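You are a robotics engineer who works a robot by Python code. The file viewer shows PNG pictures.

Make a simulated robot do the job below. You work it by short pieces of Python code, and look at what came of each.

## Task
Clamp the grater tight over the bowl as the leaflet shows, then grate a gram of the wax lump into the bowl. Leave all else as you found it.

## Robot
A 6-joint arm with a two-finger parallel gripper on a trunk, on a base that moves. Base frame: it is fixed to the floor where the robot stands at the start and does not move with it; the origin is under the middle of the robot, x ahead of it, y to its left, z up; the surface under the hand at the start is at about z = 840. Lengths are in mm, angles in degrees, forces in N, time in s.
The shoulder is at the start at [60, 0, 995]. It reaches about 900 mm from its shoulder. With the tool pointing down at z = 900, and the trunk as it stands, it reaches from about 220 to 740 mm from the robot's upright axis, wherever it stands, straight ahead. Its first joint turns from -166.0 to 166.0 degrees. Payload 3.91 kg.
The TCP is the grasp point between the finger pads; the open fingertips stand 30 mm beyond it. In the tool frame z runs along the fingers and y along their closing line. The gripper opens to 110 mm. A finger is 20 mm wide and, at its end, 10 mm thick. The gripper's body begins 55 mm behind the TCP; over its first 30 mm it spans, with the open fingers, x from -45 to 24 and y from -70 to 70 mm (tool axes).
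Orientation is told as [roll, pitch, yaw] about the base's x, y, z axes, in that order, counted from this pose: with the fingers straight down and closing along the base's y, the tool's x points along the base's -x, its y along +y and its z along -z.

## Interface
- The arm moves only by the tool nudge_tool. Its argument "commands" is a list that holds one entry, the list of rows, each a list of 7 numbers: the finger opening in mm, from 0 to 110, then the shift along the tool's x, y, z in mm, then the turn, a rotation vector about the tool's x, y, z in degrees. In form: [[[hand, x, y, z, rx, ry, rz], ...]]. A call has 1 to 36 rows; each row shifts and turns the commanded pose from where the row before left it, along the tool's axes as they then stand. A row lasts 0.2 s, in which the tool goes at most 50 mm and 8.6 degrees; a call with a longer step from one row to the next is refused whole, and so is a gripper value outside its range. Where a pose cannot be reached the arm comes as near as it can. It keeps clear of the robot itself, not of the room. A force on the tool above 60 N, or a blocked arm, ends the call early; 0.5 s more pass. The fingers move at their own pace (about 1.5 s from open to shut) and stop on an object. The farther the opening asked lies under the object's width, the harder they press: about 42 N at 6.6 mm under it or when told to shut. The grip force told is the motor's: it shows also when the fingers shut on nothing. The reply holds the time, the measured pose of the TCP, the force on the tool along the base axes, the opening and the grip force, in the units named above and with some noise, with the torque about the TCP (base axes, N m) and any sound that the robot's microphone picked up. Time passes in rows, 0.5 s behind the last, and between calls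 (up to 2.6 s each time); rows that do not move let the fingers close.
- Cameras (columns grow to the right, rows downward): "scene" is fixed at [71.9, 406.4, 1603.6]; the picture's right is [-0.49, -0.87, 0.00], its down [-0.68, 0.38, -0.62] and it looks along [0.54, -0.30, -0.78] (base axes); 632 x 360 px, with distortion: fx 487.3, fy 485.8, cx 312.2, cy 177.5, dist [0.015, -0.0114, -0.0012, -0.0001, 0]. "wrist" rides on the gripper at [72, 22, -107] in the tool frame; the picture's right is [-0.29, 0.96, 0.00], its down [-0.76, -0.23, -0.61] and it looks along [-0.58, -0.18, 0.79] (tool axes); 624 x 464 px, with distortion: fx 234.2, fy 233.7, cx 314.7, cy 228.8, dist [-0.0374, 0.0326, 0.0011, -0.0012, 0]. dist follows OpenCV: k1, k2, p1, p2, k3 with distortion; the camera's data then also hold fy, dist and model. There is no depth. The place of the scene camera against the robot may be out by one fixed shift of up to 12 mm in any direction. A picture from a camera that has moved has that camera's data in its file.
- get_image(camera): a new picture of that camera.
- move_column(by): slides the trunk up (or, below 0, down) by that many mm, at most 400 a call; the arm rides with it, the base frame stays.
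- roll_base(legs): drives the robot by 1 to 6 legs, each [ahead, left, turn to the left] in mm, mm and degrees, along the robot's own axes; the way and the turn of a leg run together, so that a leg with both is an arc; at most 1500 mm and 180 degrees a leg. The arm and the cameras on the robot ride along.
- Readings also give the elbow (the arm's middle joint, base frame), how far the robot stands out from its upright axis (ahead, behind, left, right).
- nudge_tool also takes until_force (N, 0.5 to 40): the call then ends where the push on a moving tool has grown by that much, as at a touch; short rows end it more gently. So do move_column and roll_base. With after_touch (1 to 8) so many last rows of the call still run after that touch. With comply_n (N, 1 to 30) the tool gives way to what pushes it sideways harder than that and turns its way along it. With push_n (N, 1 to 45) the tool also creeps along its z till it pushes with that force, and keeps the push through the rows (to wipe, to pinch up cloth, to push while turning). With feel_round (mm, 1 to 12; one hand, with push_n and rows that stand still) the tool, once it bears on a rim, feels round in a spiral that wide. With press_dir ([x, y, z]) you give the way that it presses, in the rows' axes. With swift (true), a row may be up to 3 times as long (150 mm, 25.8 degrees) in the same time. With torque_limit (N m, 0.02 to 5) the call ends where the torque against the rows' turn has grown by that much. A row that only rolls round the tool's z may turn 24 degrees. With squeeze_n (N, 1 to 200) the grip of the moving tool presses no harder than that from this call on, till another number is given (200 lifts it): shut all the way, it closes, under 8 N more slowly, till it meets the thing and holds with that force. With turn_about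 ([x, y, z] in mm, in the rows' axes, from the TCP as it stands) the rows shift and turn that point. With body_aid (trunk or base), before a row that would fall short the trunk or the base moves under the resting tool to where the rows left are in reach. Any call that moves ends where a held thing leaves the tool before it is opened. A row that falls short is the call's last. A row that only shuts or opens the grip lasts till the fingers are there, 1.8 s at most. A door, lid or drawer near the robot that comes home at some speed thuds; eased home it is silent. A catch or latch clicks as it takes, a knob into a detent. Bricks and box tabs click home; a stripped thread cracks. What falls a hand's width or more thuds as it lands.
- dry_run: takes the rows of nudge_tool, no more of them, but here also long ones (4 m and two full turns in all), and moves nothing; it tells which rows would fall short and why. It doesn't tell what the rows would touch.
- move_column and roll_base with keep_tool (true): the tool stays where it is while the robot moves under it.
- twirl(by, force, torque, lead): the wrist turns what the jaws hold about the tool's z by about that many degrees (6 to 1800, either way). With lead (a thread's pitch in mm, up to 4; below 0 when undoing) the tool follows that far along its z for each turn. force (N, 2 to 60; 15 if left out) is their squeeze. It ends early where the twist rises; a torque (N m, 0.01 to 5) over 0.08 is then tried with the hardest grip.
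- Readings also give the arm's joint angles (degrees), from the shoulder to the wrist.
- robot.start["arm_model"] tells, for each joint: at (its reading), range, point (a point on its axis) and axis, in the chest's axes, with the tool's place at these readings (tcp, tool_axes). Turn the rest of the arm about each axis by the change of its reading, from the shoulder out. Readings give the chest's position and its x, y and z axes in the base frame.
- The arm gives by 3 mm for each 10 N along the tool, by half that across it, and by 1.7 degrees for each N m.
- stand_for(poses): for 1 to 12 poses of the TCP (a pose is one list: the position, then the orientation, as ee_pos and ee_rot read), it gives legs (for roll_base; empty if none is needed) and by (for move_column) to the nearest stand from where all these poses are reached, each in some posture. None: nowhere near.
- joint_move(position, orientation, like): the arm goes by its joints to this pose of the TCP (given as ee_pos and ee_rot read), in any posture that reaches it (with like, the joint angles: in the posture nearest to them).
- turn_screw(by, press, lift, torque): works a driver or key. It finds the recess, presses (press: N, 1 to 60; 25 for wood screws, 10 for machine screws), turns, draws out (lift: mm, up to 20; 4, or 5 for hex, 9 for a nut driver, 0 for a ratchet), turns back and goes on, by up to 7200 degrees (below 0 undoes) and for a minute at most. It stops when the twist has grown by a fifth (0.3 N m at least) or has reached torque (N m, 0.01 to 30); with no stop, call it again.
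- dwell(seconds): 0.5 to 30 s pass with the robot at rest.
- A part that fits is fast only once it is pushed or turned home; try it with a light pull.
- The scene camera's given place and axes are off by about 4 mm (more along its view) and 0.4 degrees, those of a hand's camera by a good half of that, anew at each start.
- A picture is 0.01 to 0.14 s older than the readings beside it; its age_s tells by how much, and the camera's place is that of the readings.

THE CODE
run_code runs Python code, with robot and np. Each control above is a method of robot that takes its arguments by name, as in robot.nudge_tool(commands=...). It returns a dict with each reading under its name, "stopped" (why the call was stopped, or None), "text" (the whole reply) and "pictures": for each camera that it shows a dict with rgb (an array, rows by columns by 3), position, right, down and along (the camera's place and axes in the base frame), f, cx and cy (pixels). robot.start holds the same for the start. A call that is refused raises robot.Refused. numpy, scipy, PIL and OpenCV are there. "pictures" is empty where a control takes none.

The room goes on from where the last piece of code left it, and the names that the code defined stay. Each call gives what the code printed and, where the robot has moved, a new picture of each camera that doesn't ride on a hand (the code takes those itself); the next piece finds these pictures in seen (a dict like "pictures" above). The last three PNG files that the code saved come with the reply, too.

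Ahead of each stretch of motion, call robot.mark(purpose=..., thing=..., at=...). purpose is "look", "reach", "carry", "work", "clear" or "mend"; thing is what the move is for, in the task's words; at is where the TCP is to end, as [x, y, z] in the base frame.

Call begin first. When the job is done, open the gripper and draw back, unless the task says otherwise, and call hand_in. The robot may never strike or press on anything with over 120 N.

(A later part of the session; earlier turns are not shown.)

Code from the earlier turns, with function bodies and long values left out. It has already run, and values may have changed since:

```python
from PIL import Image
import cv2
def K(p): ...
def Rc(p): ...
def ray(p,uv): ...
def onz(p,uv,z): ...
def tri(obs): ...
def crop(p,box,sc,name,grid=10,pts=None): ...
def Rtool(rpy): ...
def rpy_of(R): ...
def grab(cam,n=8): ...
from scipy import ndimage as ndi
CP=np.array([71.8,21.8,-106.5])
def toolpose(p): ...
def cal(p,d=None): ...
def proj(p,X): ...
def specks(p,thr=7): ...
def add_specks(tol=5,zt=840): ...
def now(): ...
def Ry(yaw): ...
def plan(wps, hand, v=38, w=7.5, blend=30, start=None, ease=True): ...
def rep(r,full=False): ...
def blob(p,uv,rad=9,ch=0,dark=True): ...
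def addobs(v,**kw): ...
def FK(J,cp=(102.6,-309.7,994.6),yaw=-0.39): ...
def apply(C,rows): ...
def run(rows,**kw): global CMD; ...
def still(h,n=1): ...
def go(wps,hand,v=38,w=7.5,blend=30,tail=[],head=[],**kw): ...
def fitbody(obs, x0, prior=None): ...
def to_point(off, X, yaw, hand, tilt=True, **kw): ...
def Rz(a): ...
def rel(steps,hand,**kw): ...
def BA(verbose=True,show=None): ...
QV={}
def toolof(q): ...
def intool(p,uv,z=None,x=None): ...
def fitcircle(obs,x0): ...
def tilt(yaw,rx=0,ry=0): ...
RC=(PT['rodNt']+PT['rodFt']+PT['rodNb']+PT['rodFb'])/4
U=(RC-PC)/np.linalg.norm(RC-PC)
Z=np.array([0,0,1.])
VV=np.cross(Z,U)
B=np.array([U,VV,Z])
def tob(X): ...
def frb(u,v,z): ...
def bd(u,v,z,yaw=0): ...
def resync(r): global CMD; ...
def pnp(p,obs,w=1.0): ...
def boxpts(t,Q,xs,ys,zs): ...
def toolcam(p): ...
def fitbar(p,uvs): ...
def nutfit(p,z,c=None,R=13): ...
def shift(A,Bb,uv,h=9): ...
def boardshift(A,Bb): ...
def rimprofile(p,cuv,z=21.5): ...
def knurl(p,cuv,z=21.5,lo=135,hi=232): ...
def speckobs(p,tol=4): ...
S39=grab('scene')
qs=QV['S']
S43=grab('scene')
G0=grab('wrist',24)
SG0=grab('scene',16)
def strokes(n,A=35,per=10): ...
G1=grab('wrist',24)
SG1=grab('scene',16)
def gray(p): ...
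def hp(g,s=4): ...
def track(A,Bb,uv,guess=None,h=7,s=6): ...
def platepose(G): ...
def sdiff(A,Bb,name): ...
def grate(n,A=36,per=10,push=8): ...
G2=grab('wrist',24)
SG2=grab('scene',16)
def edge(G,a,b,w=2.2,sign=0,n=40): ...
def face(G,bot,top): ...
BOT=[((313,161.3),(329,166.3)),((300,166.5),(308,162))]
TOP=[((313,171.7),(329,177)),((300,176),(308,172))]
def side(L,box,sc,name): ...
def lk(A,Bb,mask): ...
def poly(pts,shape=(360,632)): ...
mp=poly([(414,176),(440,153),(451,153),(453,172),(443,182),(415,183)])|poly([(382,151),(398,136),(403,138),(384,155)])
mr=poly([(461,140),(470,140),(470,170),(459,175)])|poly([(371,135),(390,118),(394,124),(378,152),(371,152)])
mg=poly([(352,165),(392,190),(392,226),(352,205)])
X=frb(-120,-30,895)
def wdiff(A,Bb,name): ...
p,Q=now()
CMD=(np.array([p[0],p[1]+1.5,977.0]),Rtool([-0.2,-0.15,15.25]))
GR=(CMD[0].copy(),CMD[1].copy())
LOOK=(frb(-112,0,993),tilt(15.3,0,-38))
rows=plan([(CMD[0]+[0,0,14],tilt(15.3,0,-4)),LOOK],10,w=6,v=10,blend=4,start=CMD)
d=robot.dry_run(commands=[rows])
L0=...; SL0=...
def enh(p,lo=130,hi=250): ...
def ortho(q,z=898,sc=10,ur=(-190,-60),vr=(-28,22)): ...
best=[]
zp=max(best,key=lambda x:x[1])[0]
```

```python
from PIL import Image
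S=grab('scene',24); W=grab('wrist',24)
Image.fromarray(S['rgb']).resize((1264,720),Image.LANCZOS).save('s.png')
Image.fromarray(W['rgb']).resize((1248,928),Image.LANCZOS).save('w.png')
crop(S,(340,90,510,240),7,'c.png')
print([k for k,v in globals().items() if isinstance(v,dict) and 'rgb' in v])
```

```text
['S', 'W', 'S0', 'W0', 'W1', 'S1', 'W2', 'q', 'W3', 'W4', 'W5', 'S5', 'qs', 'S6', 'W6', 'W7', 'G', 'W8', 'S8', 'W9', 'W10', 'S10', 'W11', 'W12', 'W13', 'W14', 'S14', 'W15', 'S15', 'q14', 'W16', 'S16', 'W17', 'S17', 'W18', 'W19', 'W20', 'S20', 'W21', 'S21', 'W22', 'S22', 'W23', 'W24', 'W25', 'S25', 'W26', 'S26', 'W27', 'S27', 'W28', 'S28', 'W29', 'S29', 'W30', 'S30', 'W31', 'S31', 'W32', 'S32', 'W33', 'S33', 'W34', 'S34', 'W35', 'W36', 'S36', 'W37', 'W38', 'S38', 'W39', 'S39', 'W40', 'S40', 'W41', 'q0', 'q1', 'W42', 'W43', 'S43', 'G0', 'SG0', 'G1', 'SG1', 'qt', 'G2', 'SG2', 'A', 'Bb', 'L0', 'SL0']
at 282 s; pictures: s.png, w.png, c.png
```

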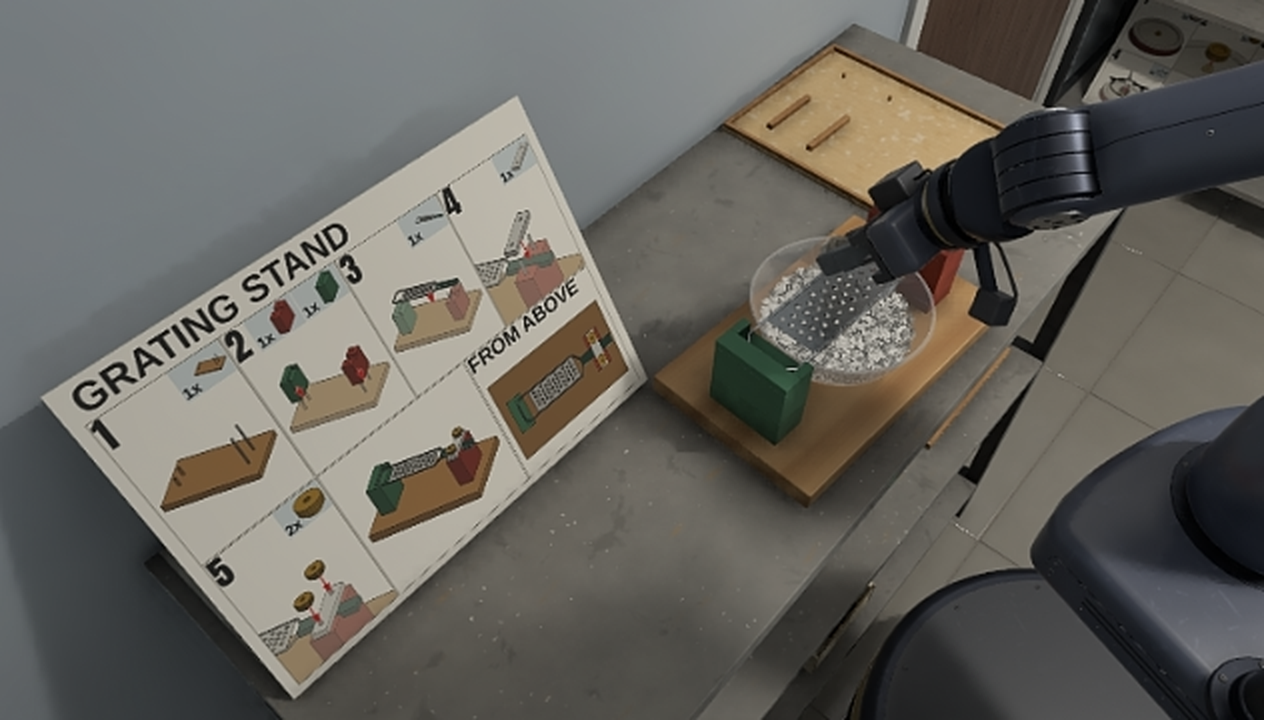

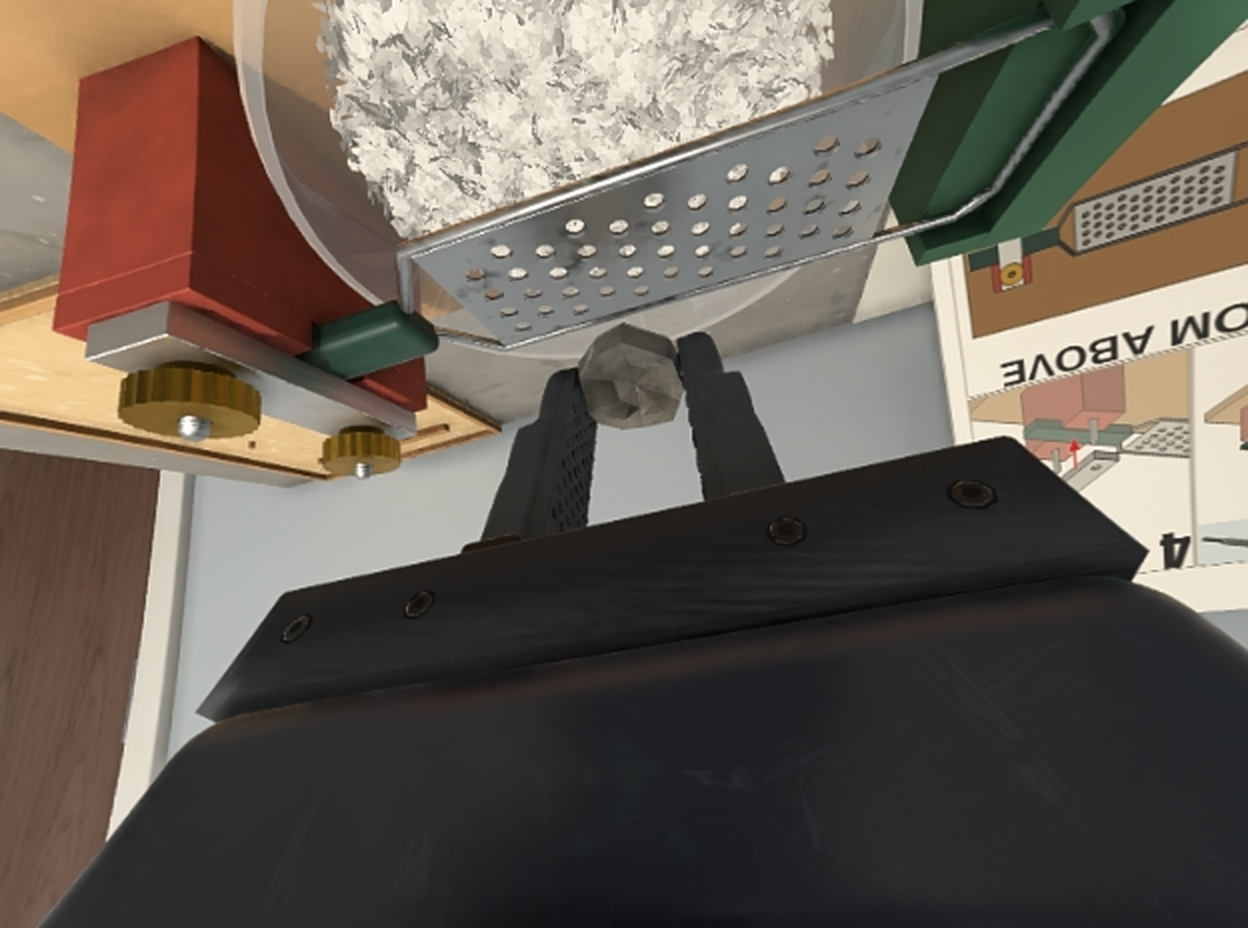

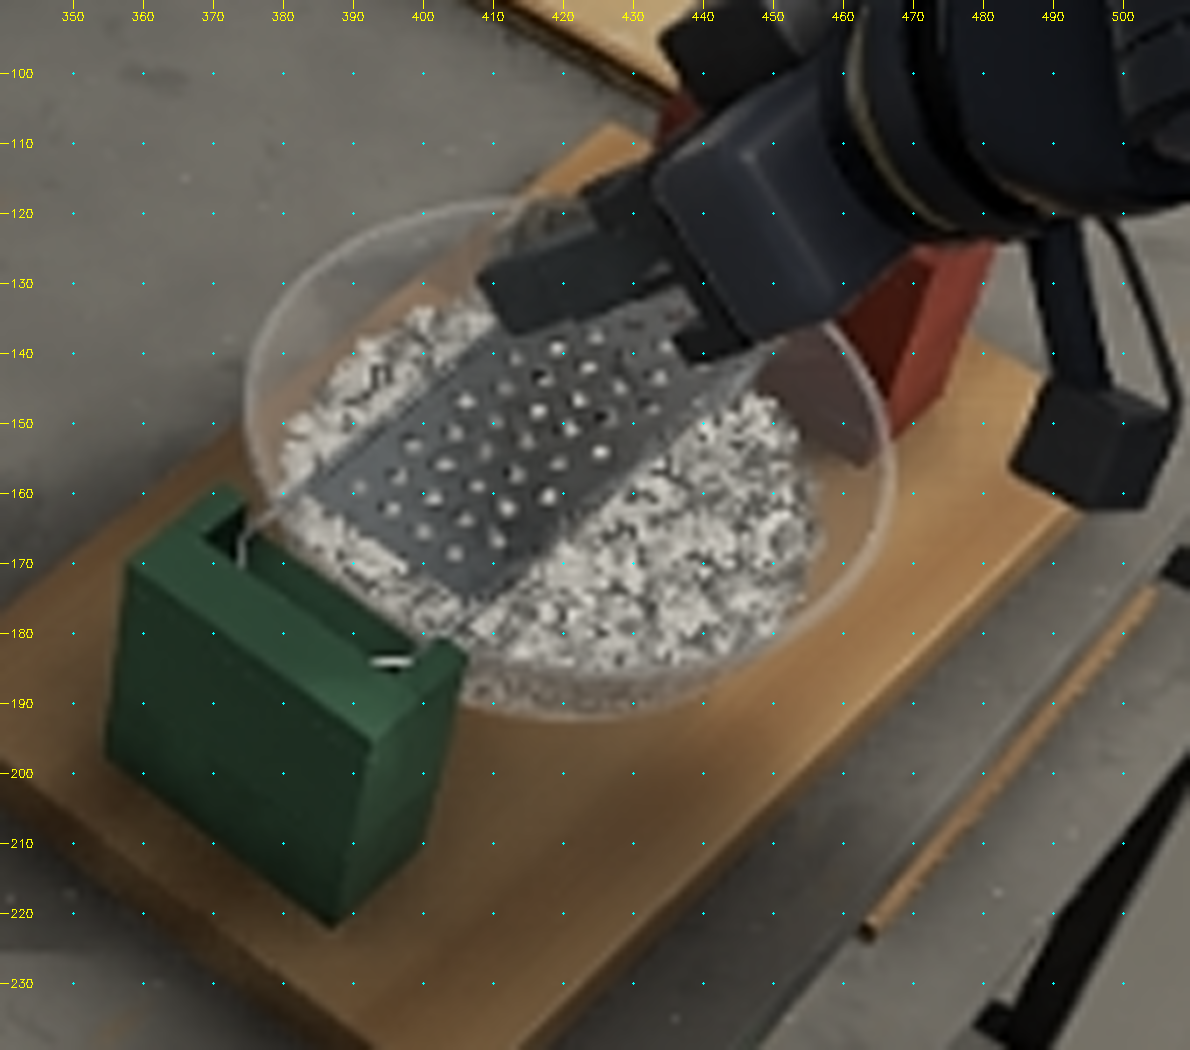

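```python
robot.mark(purpose='work',thing='wax lump on the grater',at=[492.6,-57.4,979])
r=go([(GR[0]+np.array([0,0,13.]),GR[1])],10)
r=rel([(0,0,-16)],10,v=3,until_force=4); resync(r)
print(r['text'])
if r['stopped']:
    r=grate(10,push=12)
    G3=grab('wrist',24); SG3=grab('scene',24)
    for G_ in (G0,G1,G2,G3): print(platepose(G_), face(G_,BOT,TOP))
    print(boardshift(SG0,SG3))
    sdiff(SG2,SG3,'d.png')
    crop(G3,(240,110,400,240),7,'g3.png')
    crop(G2,(240,110,400,240),7,'g2.png')
```

```text
t 283.6 pose [492.82 -57.15 989.88] [-0.15 -0.02 15.51] F [0.2, 0.5, -0.3] M [-0.02, -0.03, 0.0] open 29.9 grip 41.5 stop None J [-37.9, 22.7, 0.0, 88.0, -0.1, 69.3, 22.1] {"joints allow a turn about the tool's z of": [150.0, -190.0]}
   minus cmd [ 0.26  0.28 -0.12] [0.02 0.14 0.26]
t 285.3 pose [492.29 -58.2  978.58] [-0.15 -0.17 15.44] F [0.3, 0.2, 0.4] M [0.0, 0.01, 0.0] open 29.9 grip 42.4 stop stopped in row 6: the force on the tool changed by as much as was asked; the commanded pose now lies on the row's line, as far along as the tool got J [-38.0, 23.3, 0.0, 89.1, -0.1, 67.6, 22.2] {"joints allow a turn about the tool's z of": [150.0, -190.0], 'stopped in row 6': "the force on the tool changed by as much as was asked; the commanded pose now lies on the row's line, as far along as the tool got"}
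   minus cmd [-0.27 -0.76  4.58] [ 0.05 -0.01  0.19]
clock: 285.3
ee_pos: [492.4, -56.4, 980.4]
ee_rot: [-0.1, 0.0, 15.4]
contact_force: [0.3, 0.2, 0.4]
moment: [0.0, 0.01, 0.0]
opening: 29.9
grasp_force: 42.4
joint angles: [-38.0, 23.3, 0.0, 89.1, -0.1, 67.6, 22.2]
elbow: [254.4, -237.7, 1342.8]
joints allow a turn about the tool's z of: [150.0, -190.0]
trunk travel left (down, up): [-435.0, 155.0]
robot x, y, heading: [103.2, -310.2, -0.3]
stands out: [442.0, 296.0, 317.0, 296.0]
chest position: [104.4, -309.7, 995.2]
chest axes: [[1.0, -0.0068, -0.0004], [0.0068, 1.0, -0.001], [0.0004, 0.001, 1.0]]
stopped in row 6: the force on the tool changed by as much as was asked; the commanded pose now lies on the row's line, as far along as the tool got
t 292.3 pose [484.14 -23.52 979.29] [-0.39 -0.35 15.59] F [1.6, -5.7, 10.4] M [-0.1, -0.02, -0.01] open 29.9 grip 42.3 stop None J [-42.4, 25.4, 0.0, 86.2, -0.5, 68.3, 26.7] {"joints allow a turn about the tool's z of": [140.0, -200.0]}
   minus cmd [ 1.09 -0.67 -0.01] [-0.06 -0.22  0.35]
t 299.9 pose [502.19 -89.93 979.  ] [ 0.19 -0.38 15.55] F [-2.0, 3.7, 12.1] M [0.13, 0.04, 0.0] open 29.9 grip 42.1 stop None J [-33.3, 21.6, 0.0, 91.5, 0.2, 66.5, 17.3] {"joints allow a turn about the tool's z of": [150.0, -190.0]}
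   minus cmd [ 0.16  2.24 -0.61] [ 0.44 -0.12  0.3 ]
t 307.0 pose [491.61 -58.91 979.24] [-0.45 -0.21 15.36] F [0.4, -4.3, 12.6] M [-0.12, -0.04, -0.04] open 29.9 grip 42.2 stop None J [-38.0, 23.3, 0.0, 89.2, -0.4, 67.4, 22.4] {"joints allow a turn about the tool's z of": [150.0, -190.0]}
   minus cmd [-0.95 -1.47 -0.25] [-0.23 -0.13  0.11]
(array([0., 0., 0., 0., 0., 0.]), 22, np.float64(3.486649572403769e-10), np.float64(0.0741305503719736)) [(np.float64(164.48), np.float64(175.04), np.float64(10.56)), (np.float64(164.14), np.float64(174.9), np.float64(10.77))]
(array([-0.73,  0.93, -0.14, -0.23,  0.02,  0.  ]), 22, np.float64(0.08813244144869196), np.float64(0.08761982333574947)) [(np.float64(163.5), np.float64(174.1), np.float64(10.6)), (np.float64(164.0), np.float64(173.85), np.float64(9.85))]
(array([-0.79,  1.36, -0.6 , -0.26,  0.05, -0.04]), 22, np.float64(0.09739910675573789), np.float64(0.08363372224826436)) [(np.float64(163.53), np.float64(174.36), np.float64(10.83)), (np.float64(164.19), np.float64(174.03), np.float64(9.84))]
(array([-0.9 ,  1.19, -0.7 , -0.35, -0.01,  0.13]), 22, np.float64(0.10565258484710689), np.float64(0.08682042179785712)) [(np.float64(163.54), np.float64(174.63), np.float64(11.09)), (np.float64(164.43), np.float64(174.34), np.float64(9.91))]
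[array([-0.01, -0.04], dtype=float32), array([-0.07,  0.03], dtype=float32), array([0.06, 0.83], dtype=float32), array([ 0.04, -0.06], dtype=float32)]
None
at 307 s; pictures: scene, d.png, g3.png, g2.png
```

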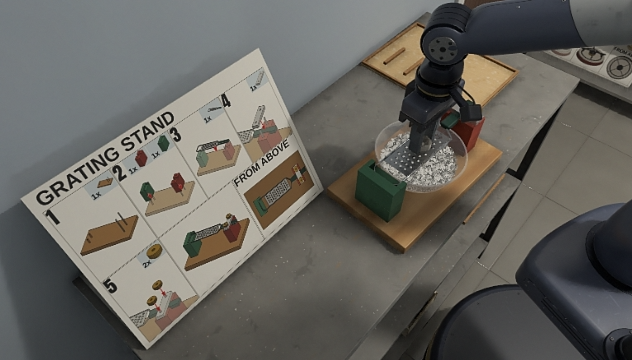

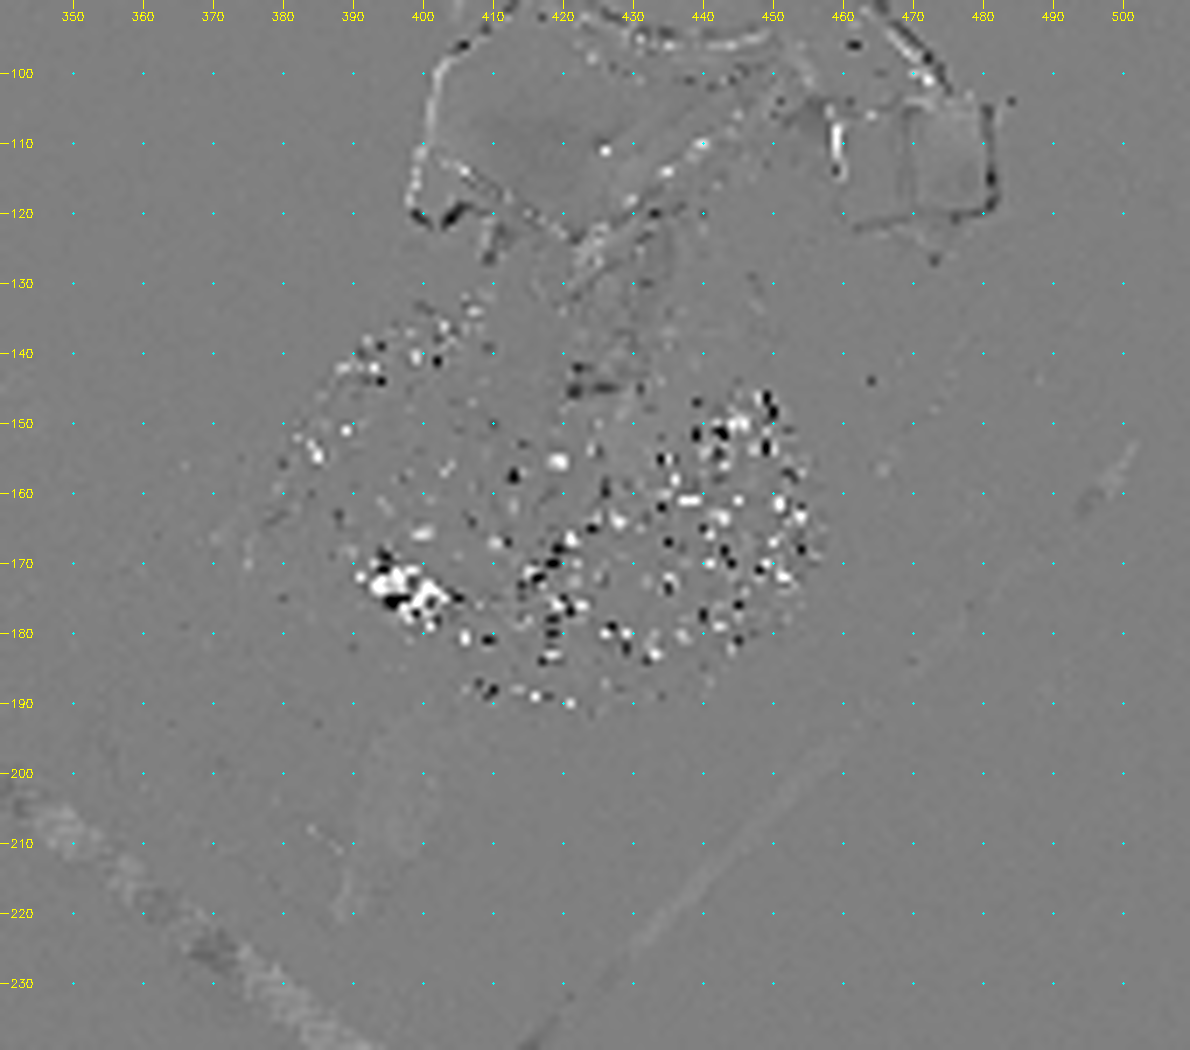

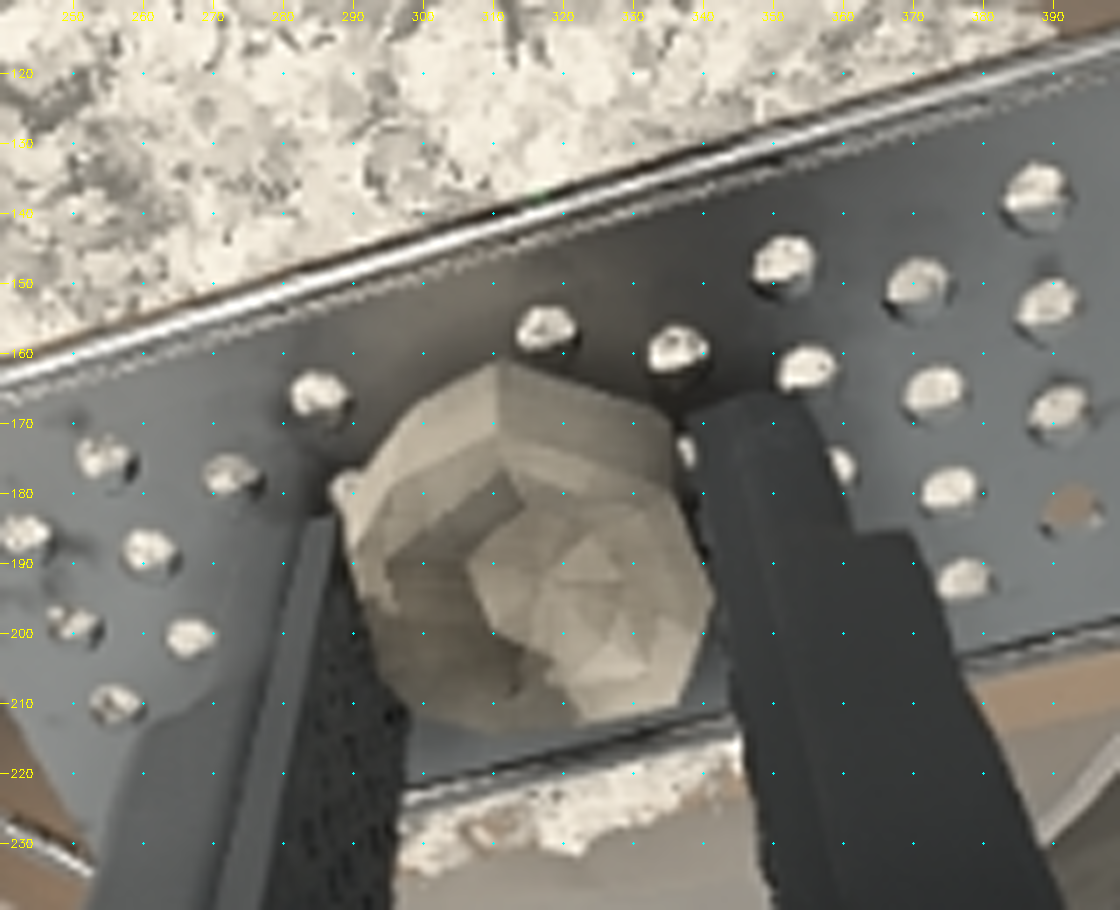

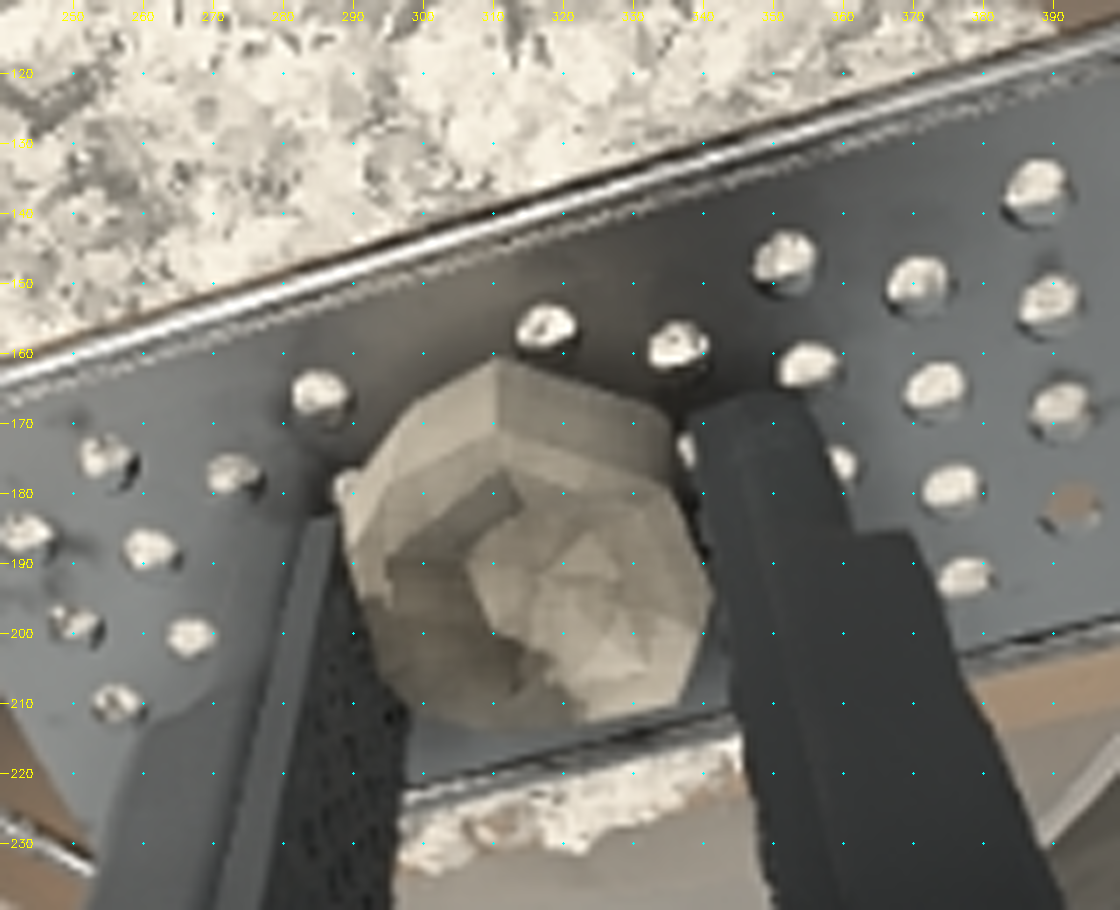

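```python
import cv2
def strip(ps,box,s,name,interp=cv2.INTER_CUBIC,cols=2):
    ims=[cv2.resize(p['rgb'][box[1]:box[3],box[0]:box[2]],None,fx=s,fy=s,interpolation=interp) for p in ps]
    rows=[np.hstack(ims[i:i+cols]) for i in range(0,len(ims),cols)]
    Image.fromarray(np.vstack(rows)).save(name)
strip([SG0,SG1,SG2,SG3],(378,150,430,192),13,'a.png')
strip([G0,G3],(170,20,420,260),3,'b.png')
```

```text
at 307 s; pictures: a.png, b.png
```

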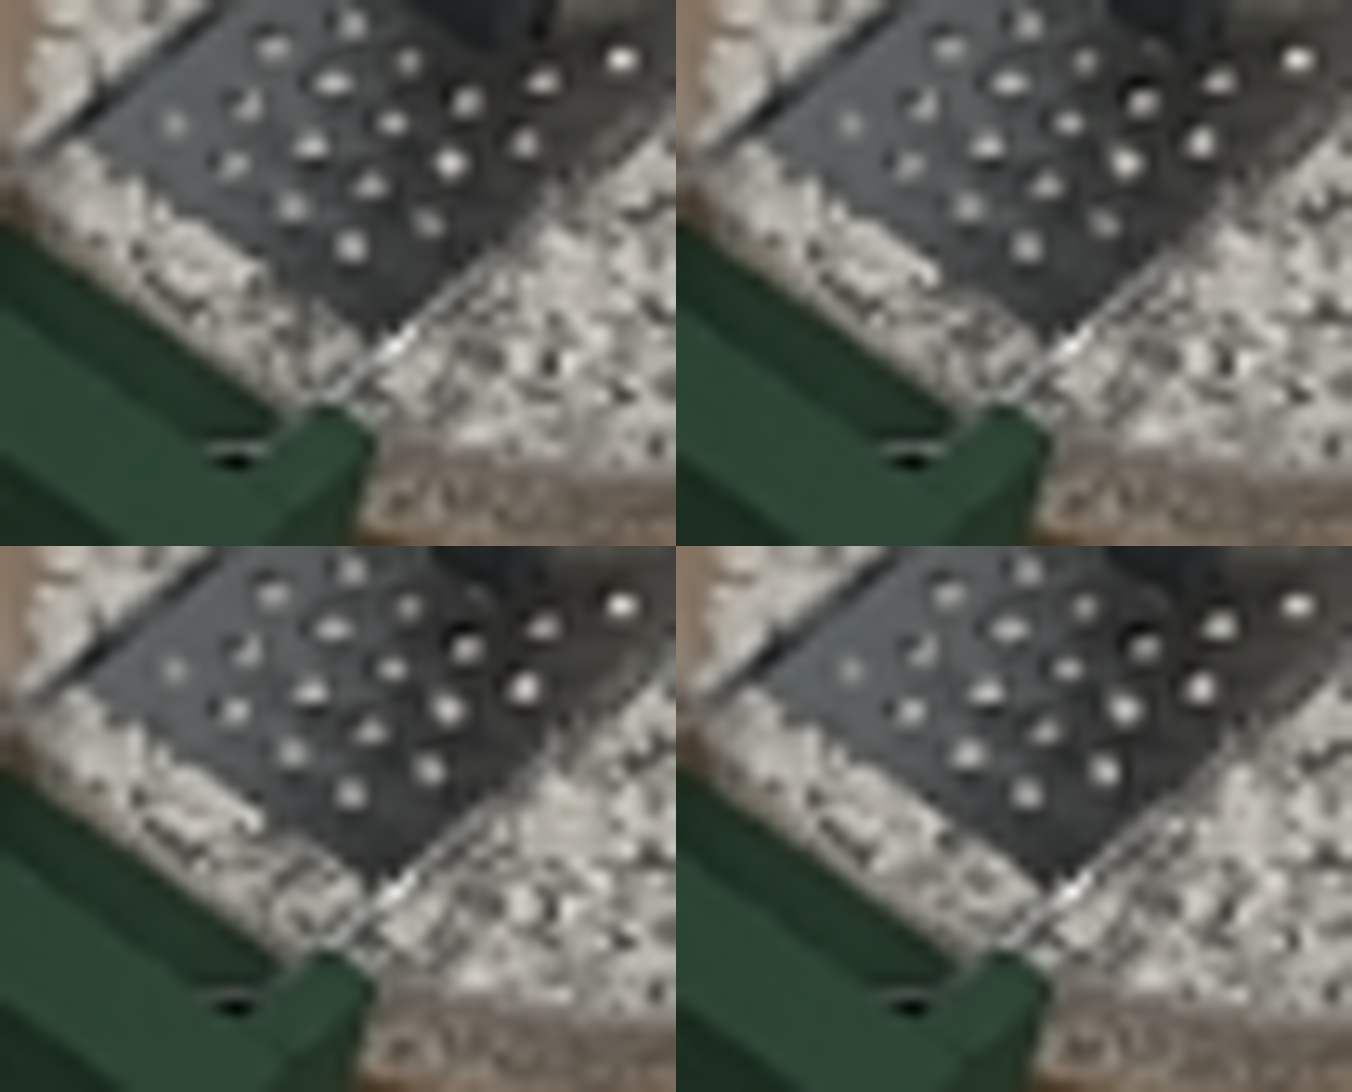

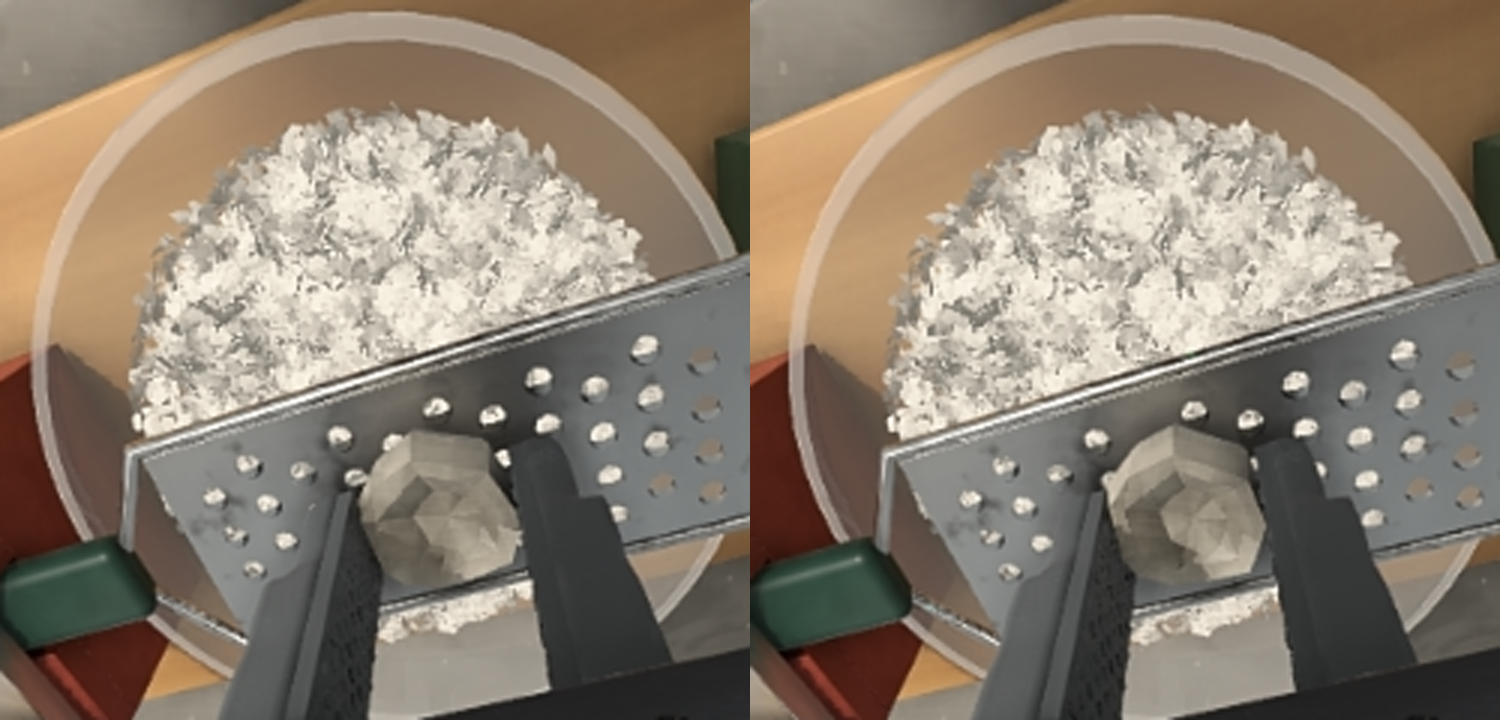

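```python
def align(A,Bb,mask):
    a=gray(A).astype(np.float32); b=gray(Bb).astype(np.float32)
    H=np.eye(3,dtype=np.float32)
    for g in (9,5,3):
        cc,H=cv2.findTransformECC(b,a,H,cv2.MOTION_HOMOGRAPHY,(3,200,1e-7),mask,g)
    return cv2.warpPerspective(Bb['rgb'],H,(624,464),flags=cv2.INTER_LANCZOS4),cc,H
mask=np.zeros((464,624),np.uint8); cv2.fillPoly(mask,[np.array([(222,150),(228,110),(270,68),(320,62),(350,80),(378,105)])],1)
outs=[]
for G_ in (G1,G2,G3):
    w_,cc,H=align(G0,G_,mask); print(cc); outs.append({'rgb':w_})
strip([G0]+outs,(210,85,390,175),4,'a.png')
ds=[]
for o in outs:
    d=np.clip(128+2.5*(gray(o)-gray(G0)),0,255).astype(np.uint8); ds.append({'rgb':np.dstack([d]*3)})
d=np.clip(128+2.5*(gray(outs[2])-gray(outs[1])),0,255).astype(np.uint8); ds.append({'rgb':np.dstack([d]*3)})
strip(ds,(210,50,390,175),4,'b.png')
q_=cal(G0)
for uv in [(296,135),(296,143),(240,155),(370,118)]: print(uv,tob(onz(q_,uv,890)))
for uv in [(393,170),(403,176),(400,179),(415,172),(430,160)]: print(uv,tob(onz(qs,uv,888)))
```

```text
0.9734723363169787
0.9770951089300248
0.9759193981306054
(296, 135) [-115.35  -21.74  890.  ]
(296, 143) [-113.15  -15.74  890.  ]
(240, 155) [-64.51 -20.5  890.  ]
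(370, 118) [-174.2   -16.93  890.  ]
(393, 170) [-161.67   21.52  888.  ]
(403, 176) [-160.01   -1.26  888.  ]
(400, 179) [-169.75   -1.77  888.  ]
(415, 172) [-136.18  -11.43  888.  ]
(430, 160) [-91.39 -13.7  888.  ]
at 307 s; pictures: a.png, b.png
```

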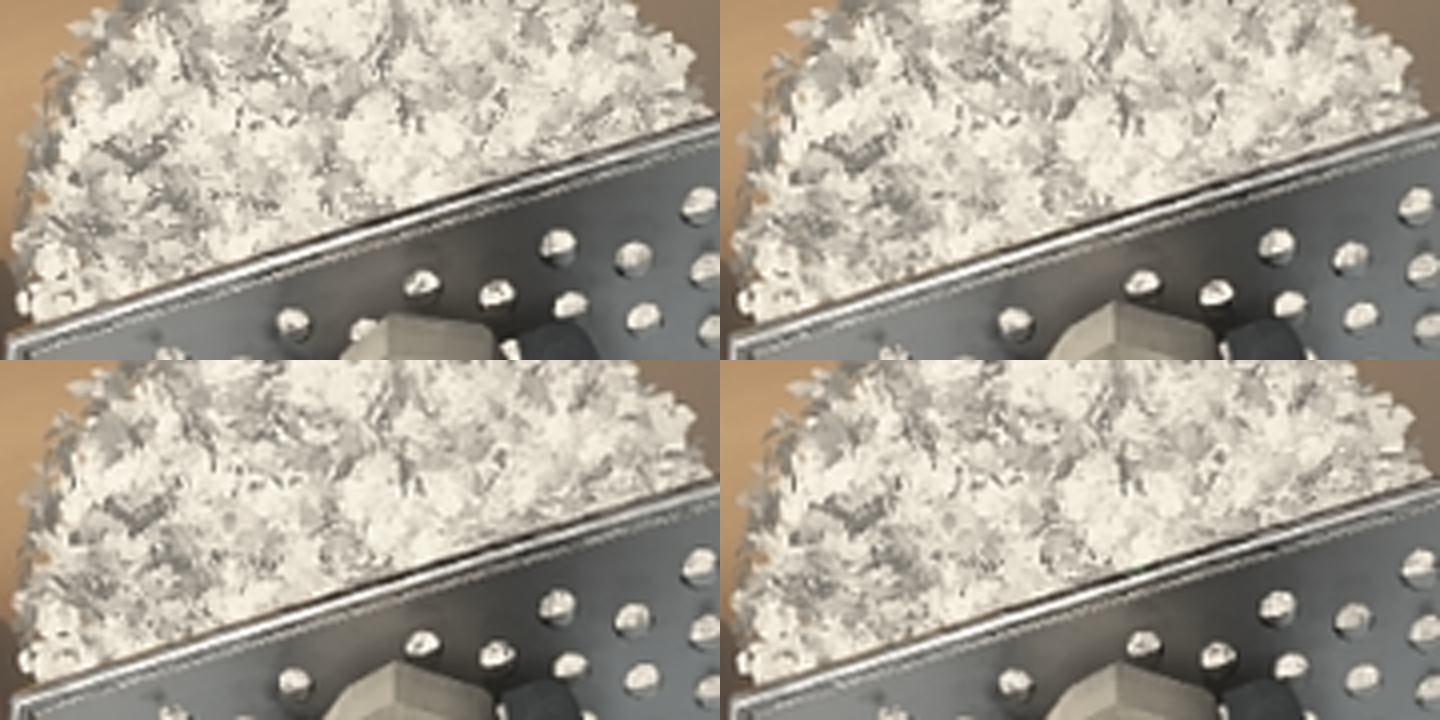

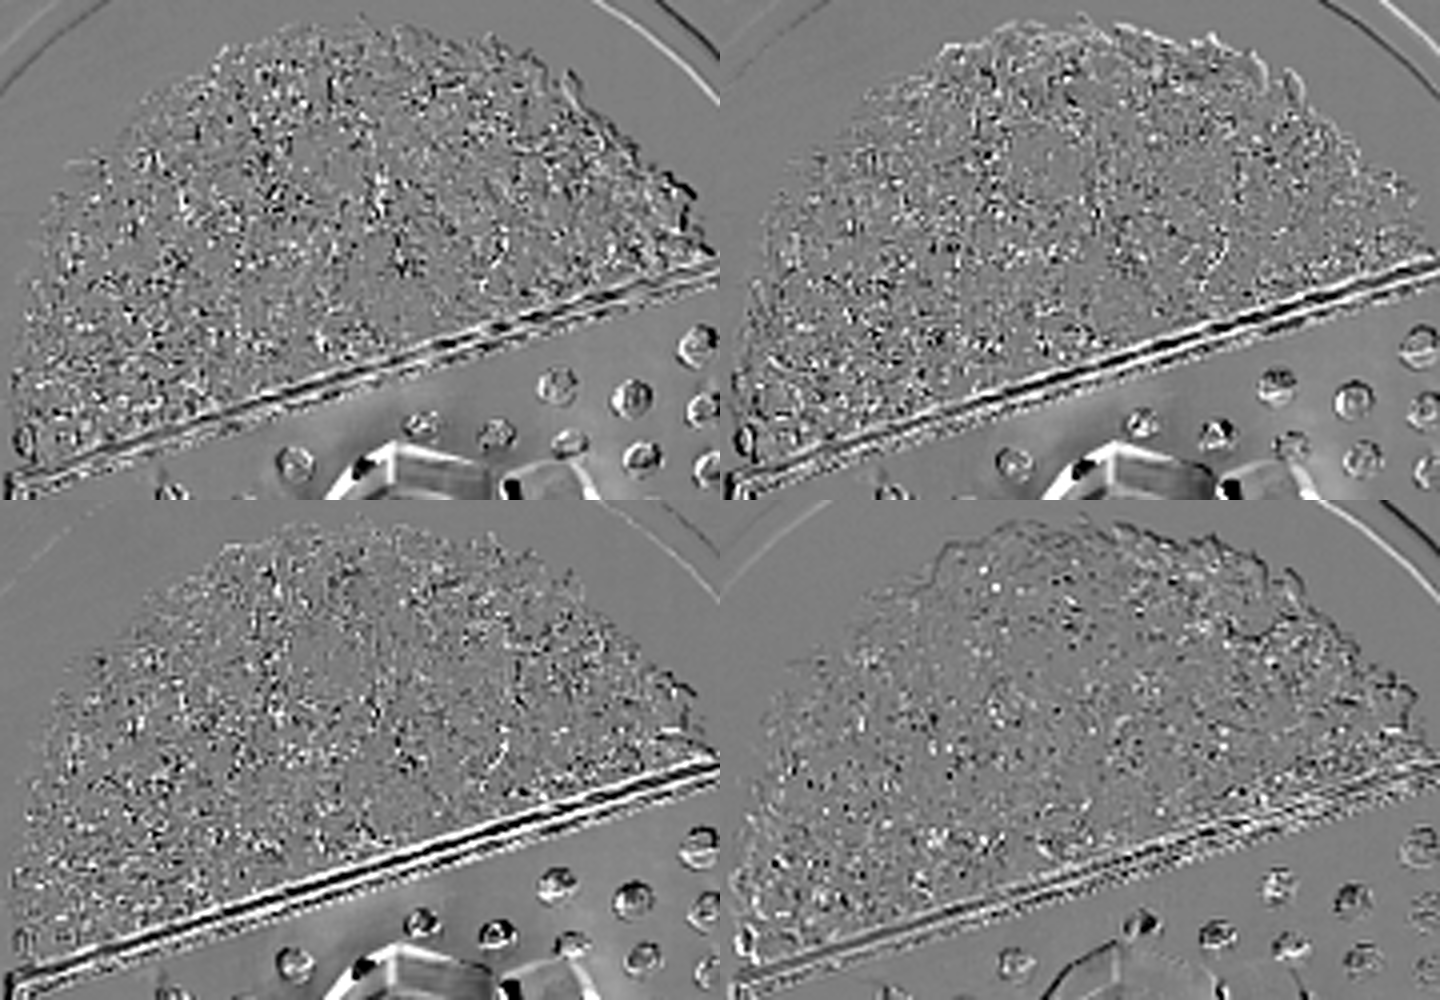

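```python
robot.mark(purpose='look',thing='grated wax in the bowl',at=[float(x) for x in LOOK[0]])
CMD=(np.array([CMD[0][0],CMD[0][1],CMD[0][2]]),CMD[1]); print(CMD[0])
r=go([(CMD[0]+np.array([0,0,14.]),CMD[1]),(LOOK[0],LOOK[1])],10)
L1=grab('wrist',32); SL1=grab('scene',24)
print(L0['position'],L1['position'],tob(L1['position']))
o0=ortho(cal(L0),889); o1=ortho(cal(L1),889)
Image.fromarray(np.vstack([o0,o1])).save('a.png')
strip([L0,L1],(150,0,430,130),5,'b.png',cols=1)
sdiff(SL0,SL1,'d.png')
```

```text
[492.56 -57.43 979.49]
t 309.2 pose [498.27 -71.37 988.58] [  0.14 -38.11  15.46] F [0.7, -0.7, -0.8] M [-0.02, -0.01, -0.01] open 29.9 grip 42.3 stop None J [-44.2, 9.7, 0.0, 113.4, -38.7, 27.6, 58.4] {"joints allow a turn about the tool's z of": [110.0, -230.0]}
   minus cmd [-0.69 -0.41 -4.42] [ 0.14 -0.08  0.24]
[ 373.4  -83.6 1033.8] [ 374.7  -83.2 1028.1] [-133.77 -122.94 1028.1 ]
at 309 s; pictures: scene, a.png, b.png, d.png
```

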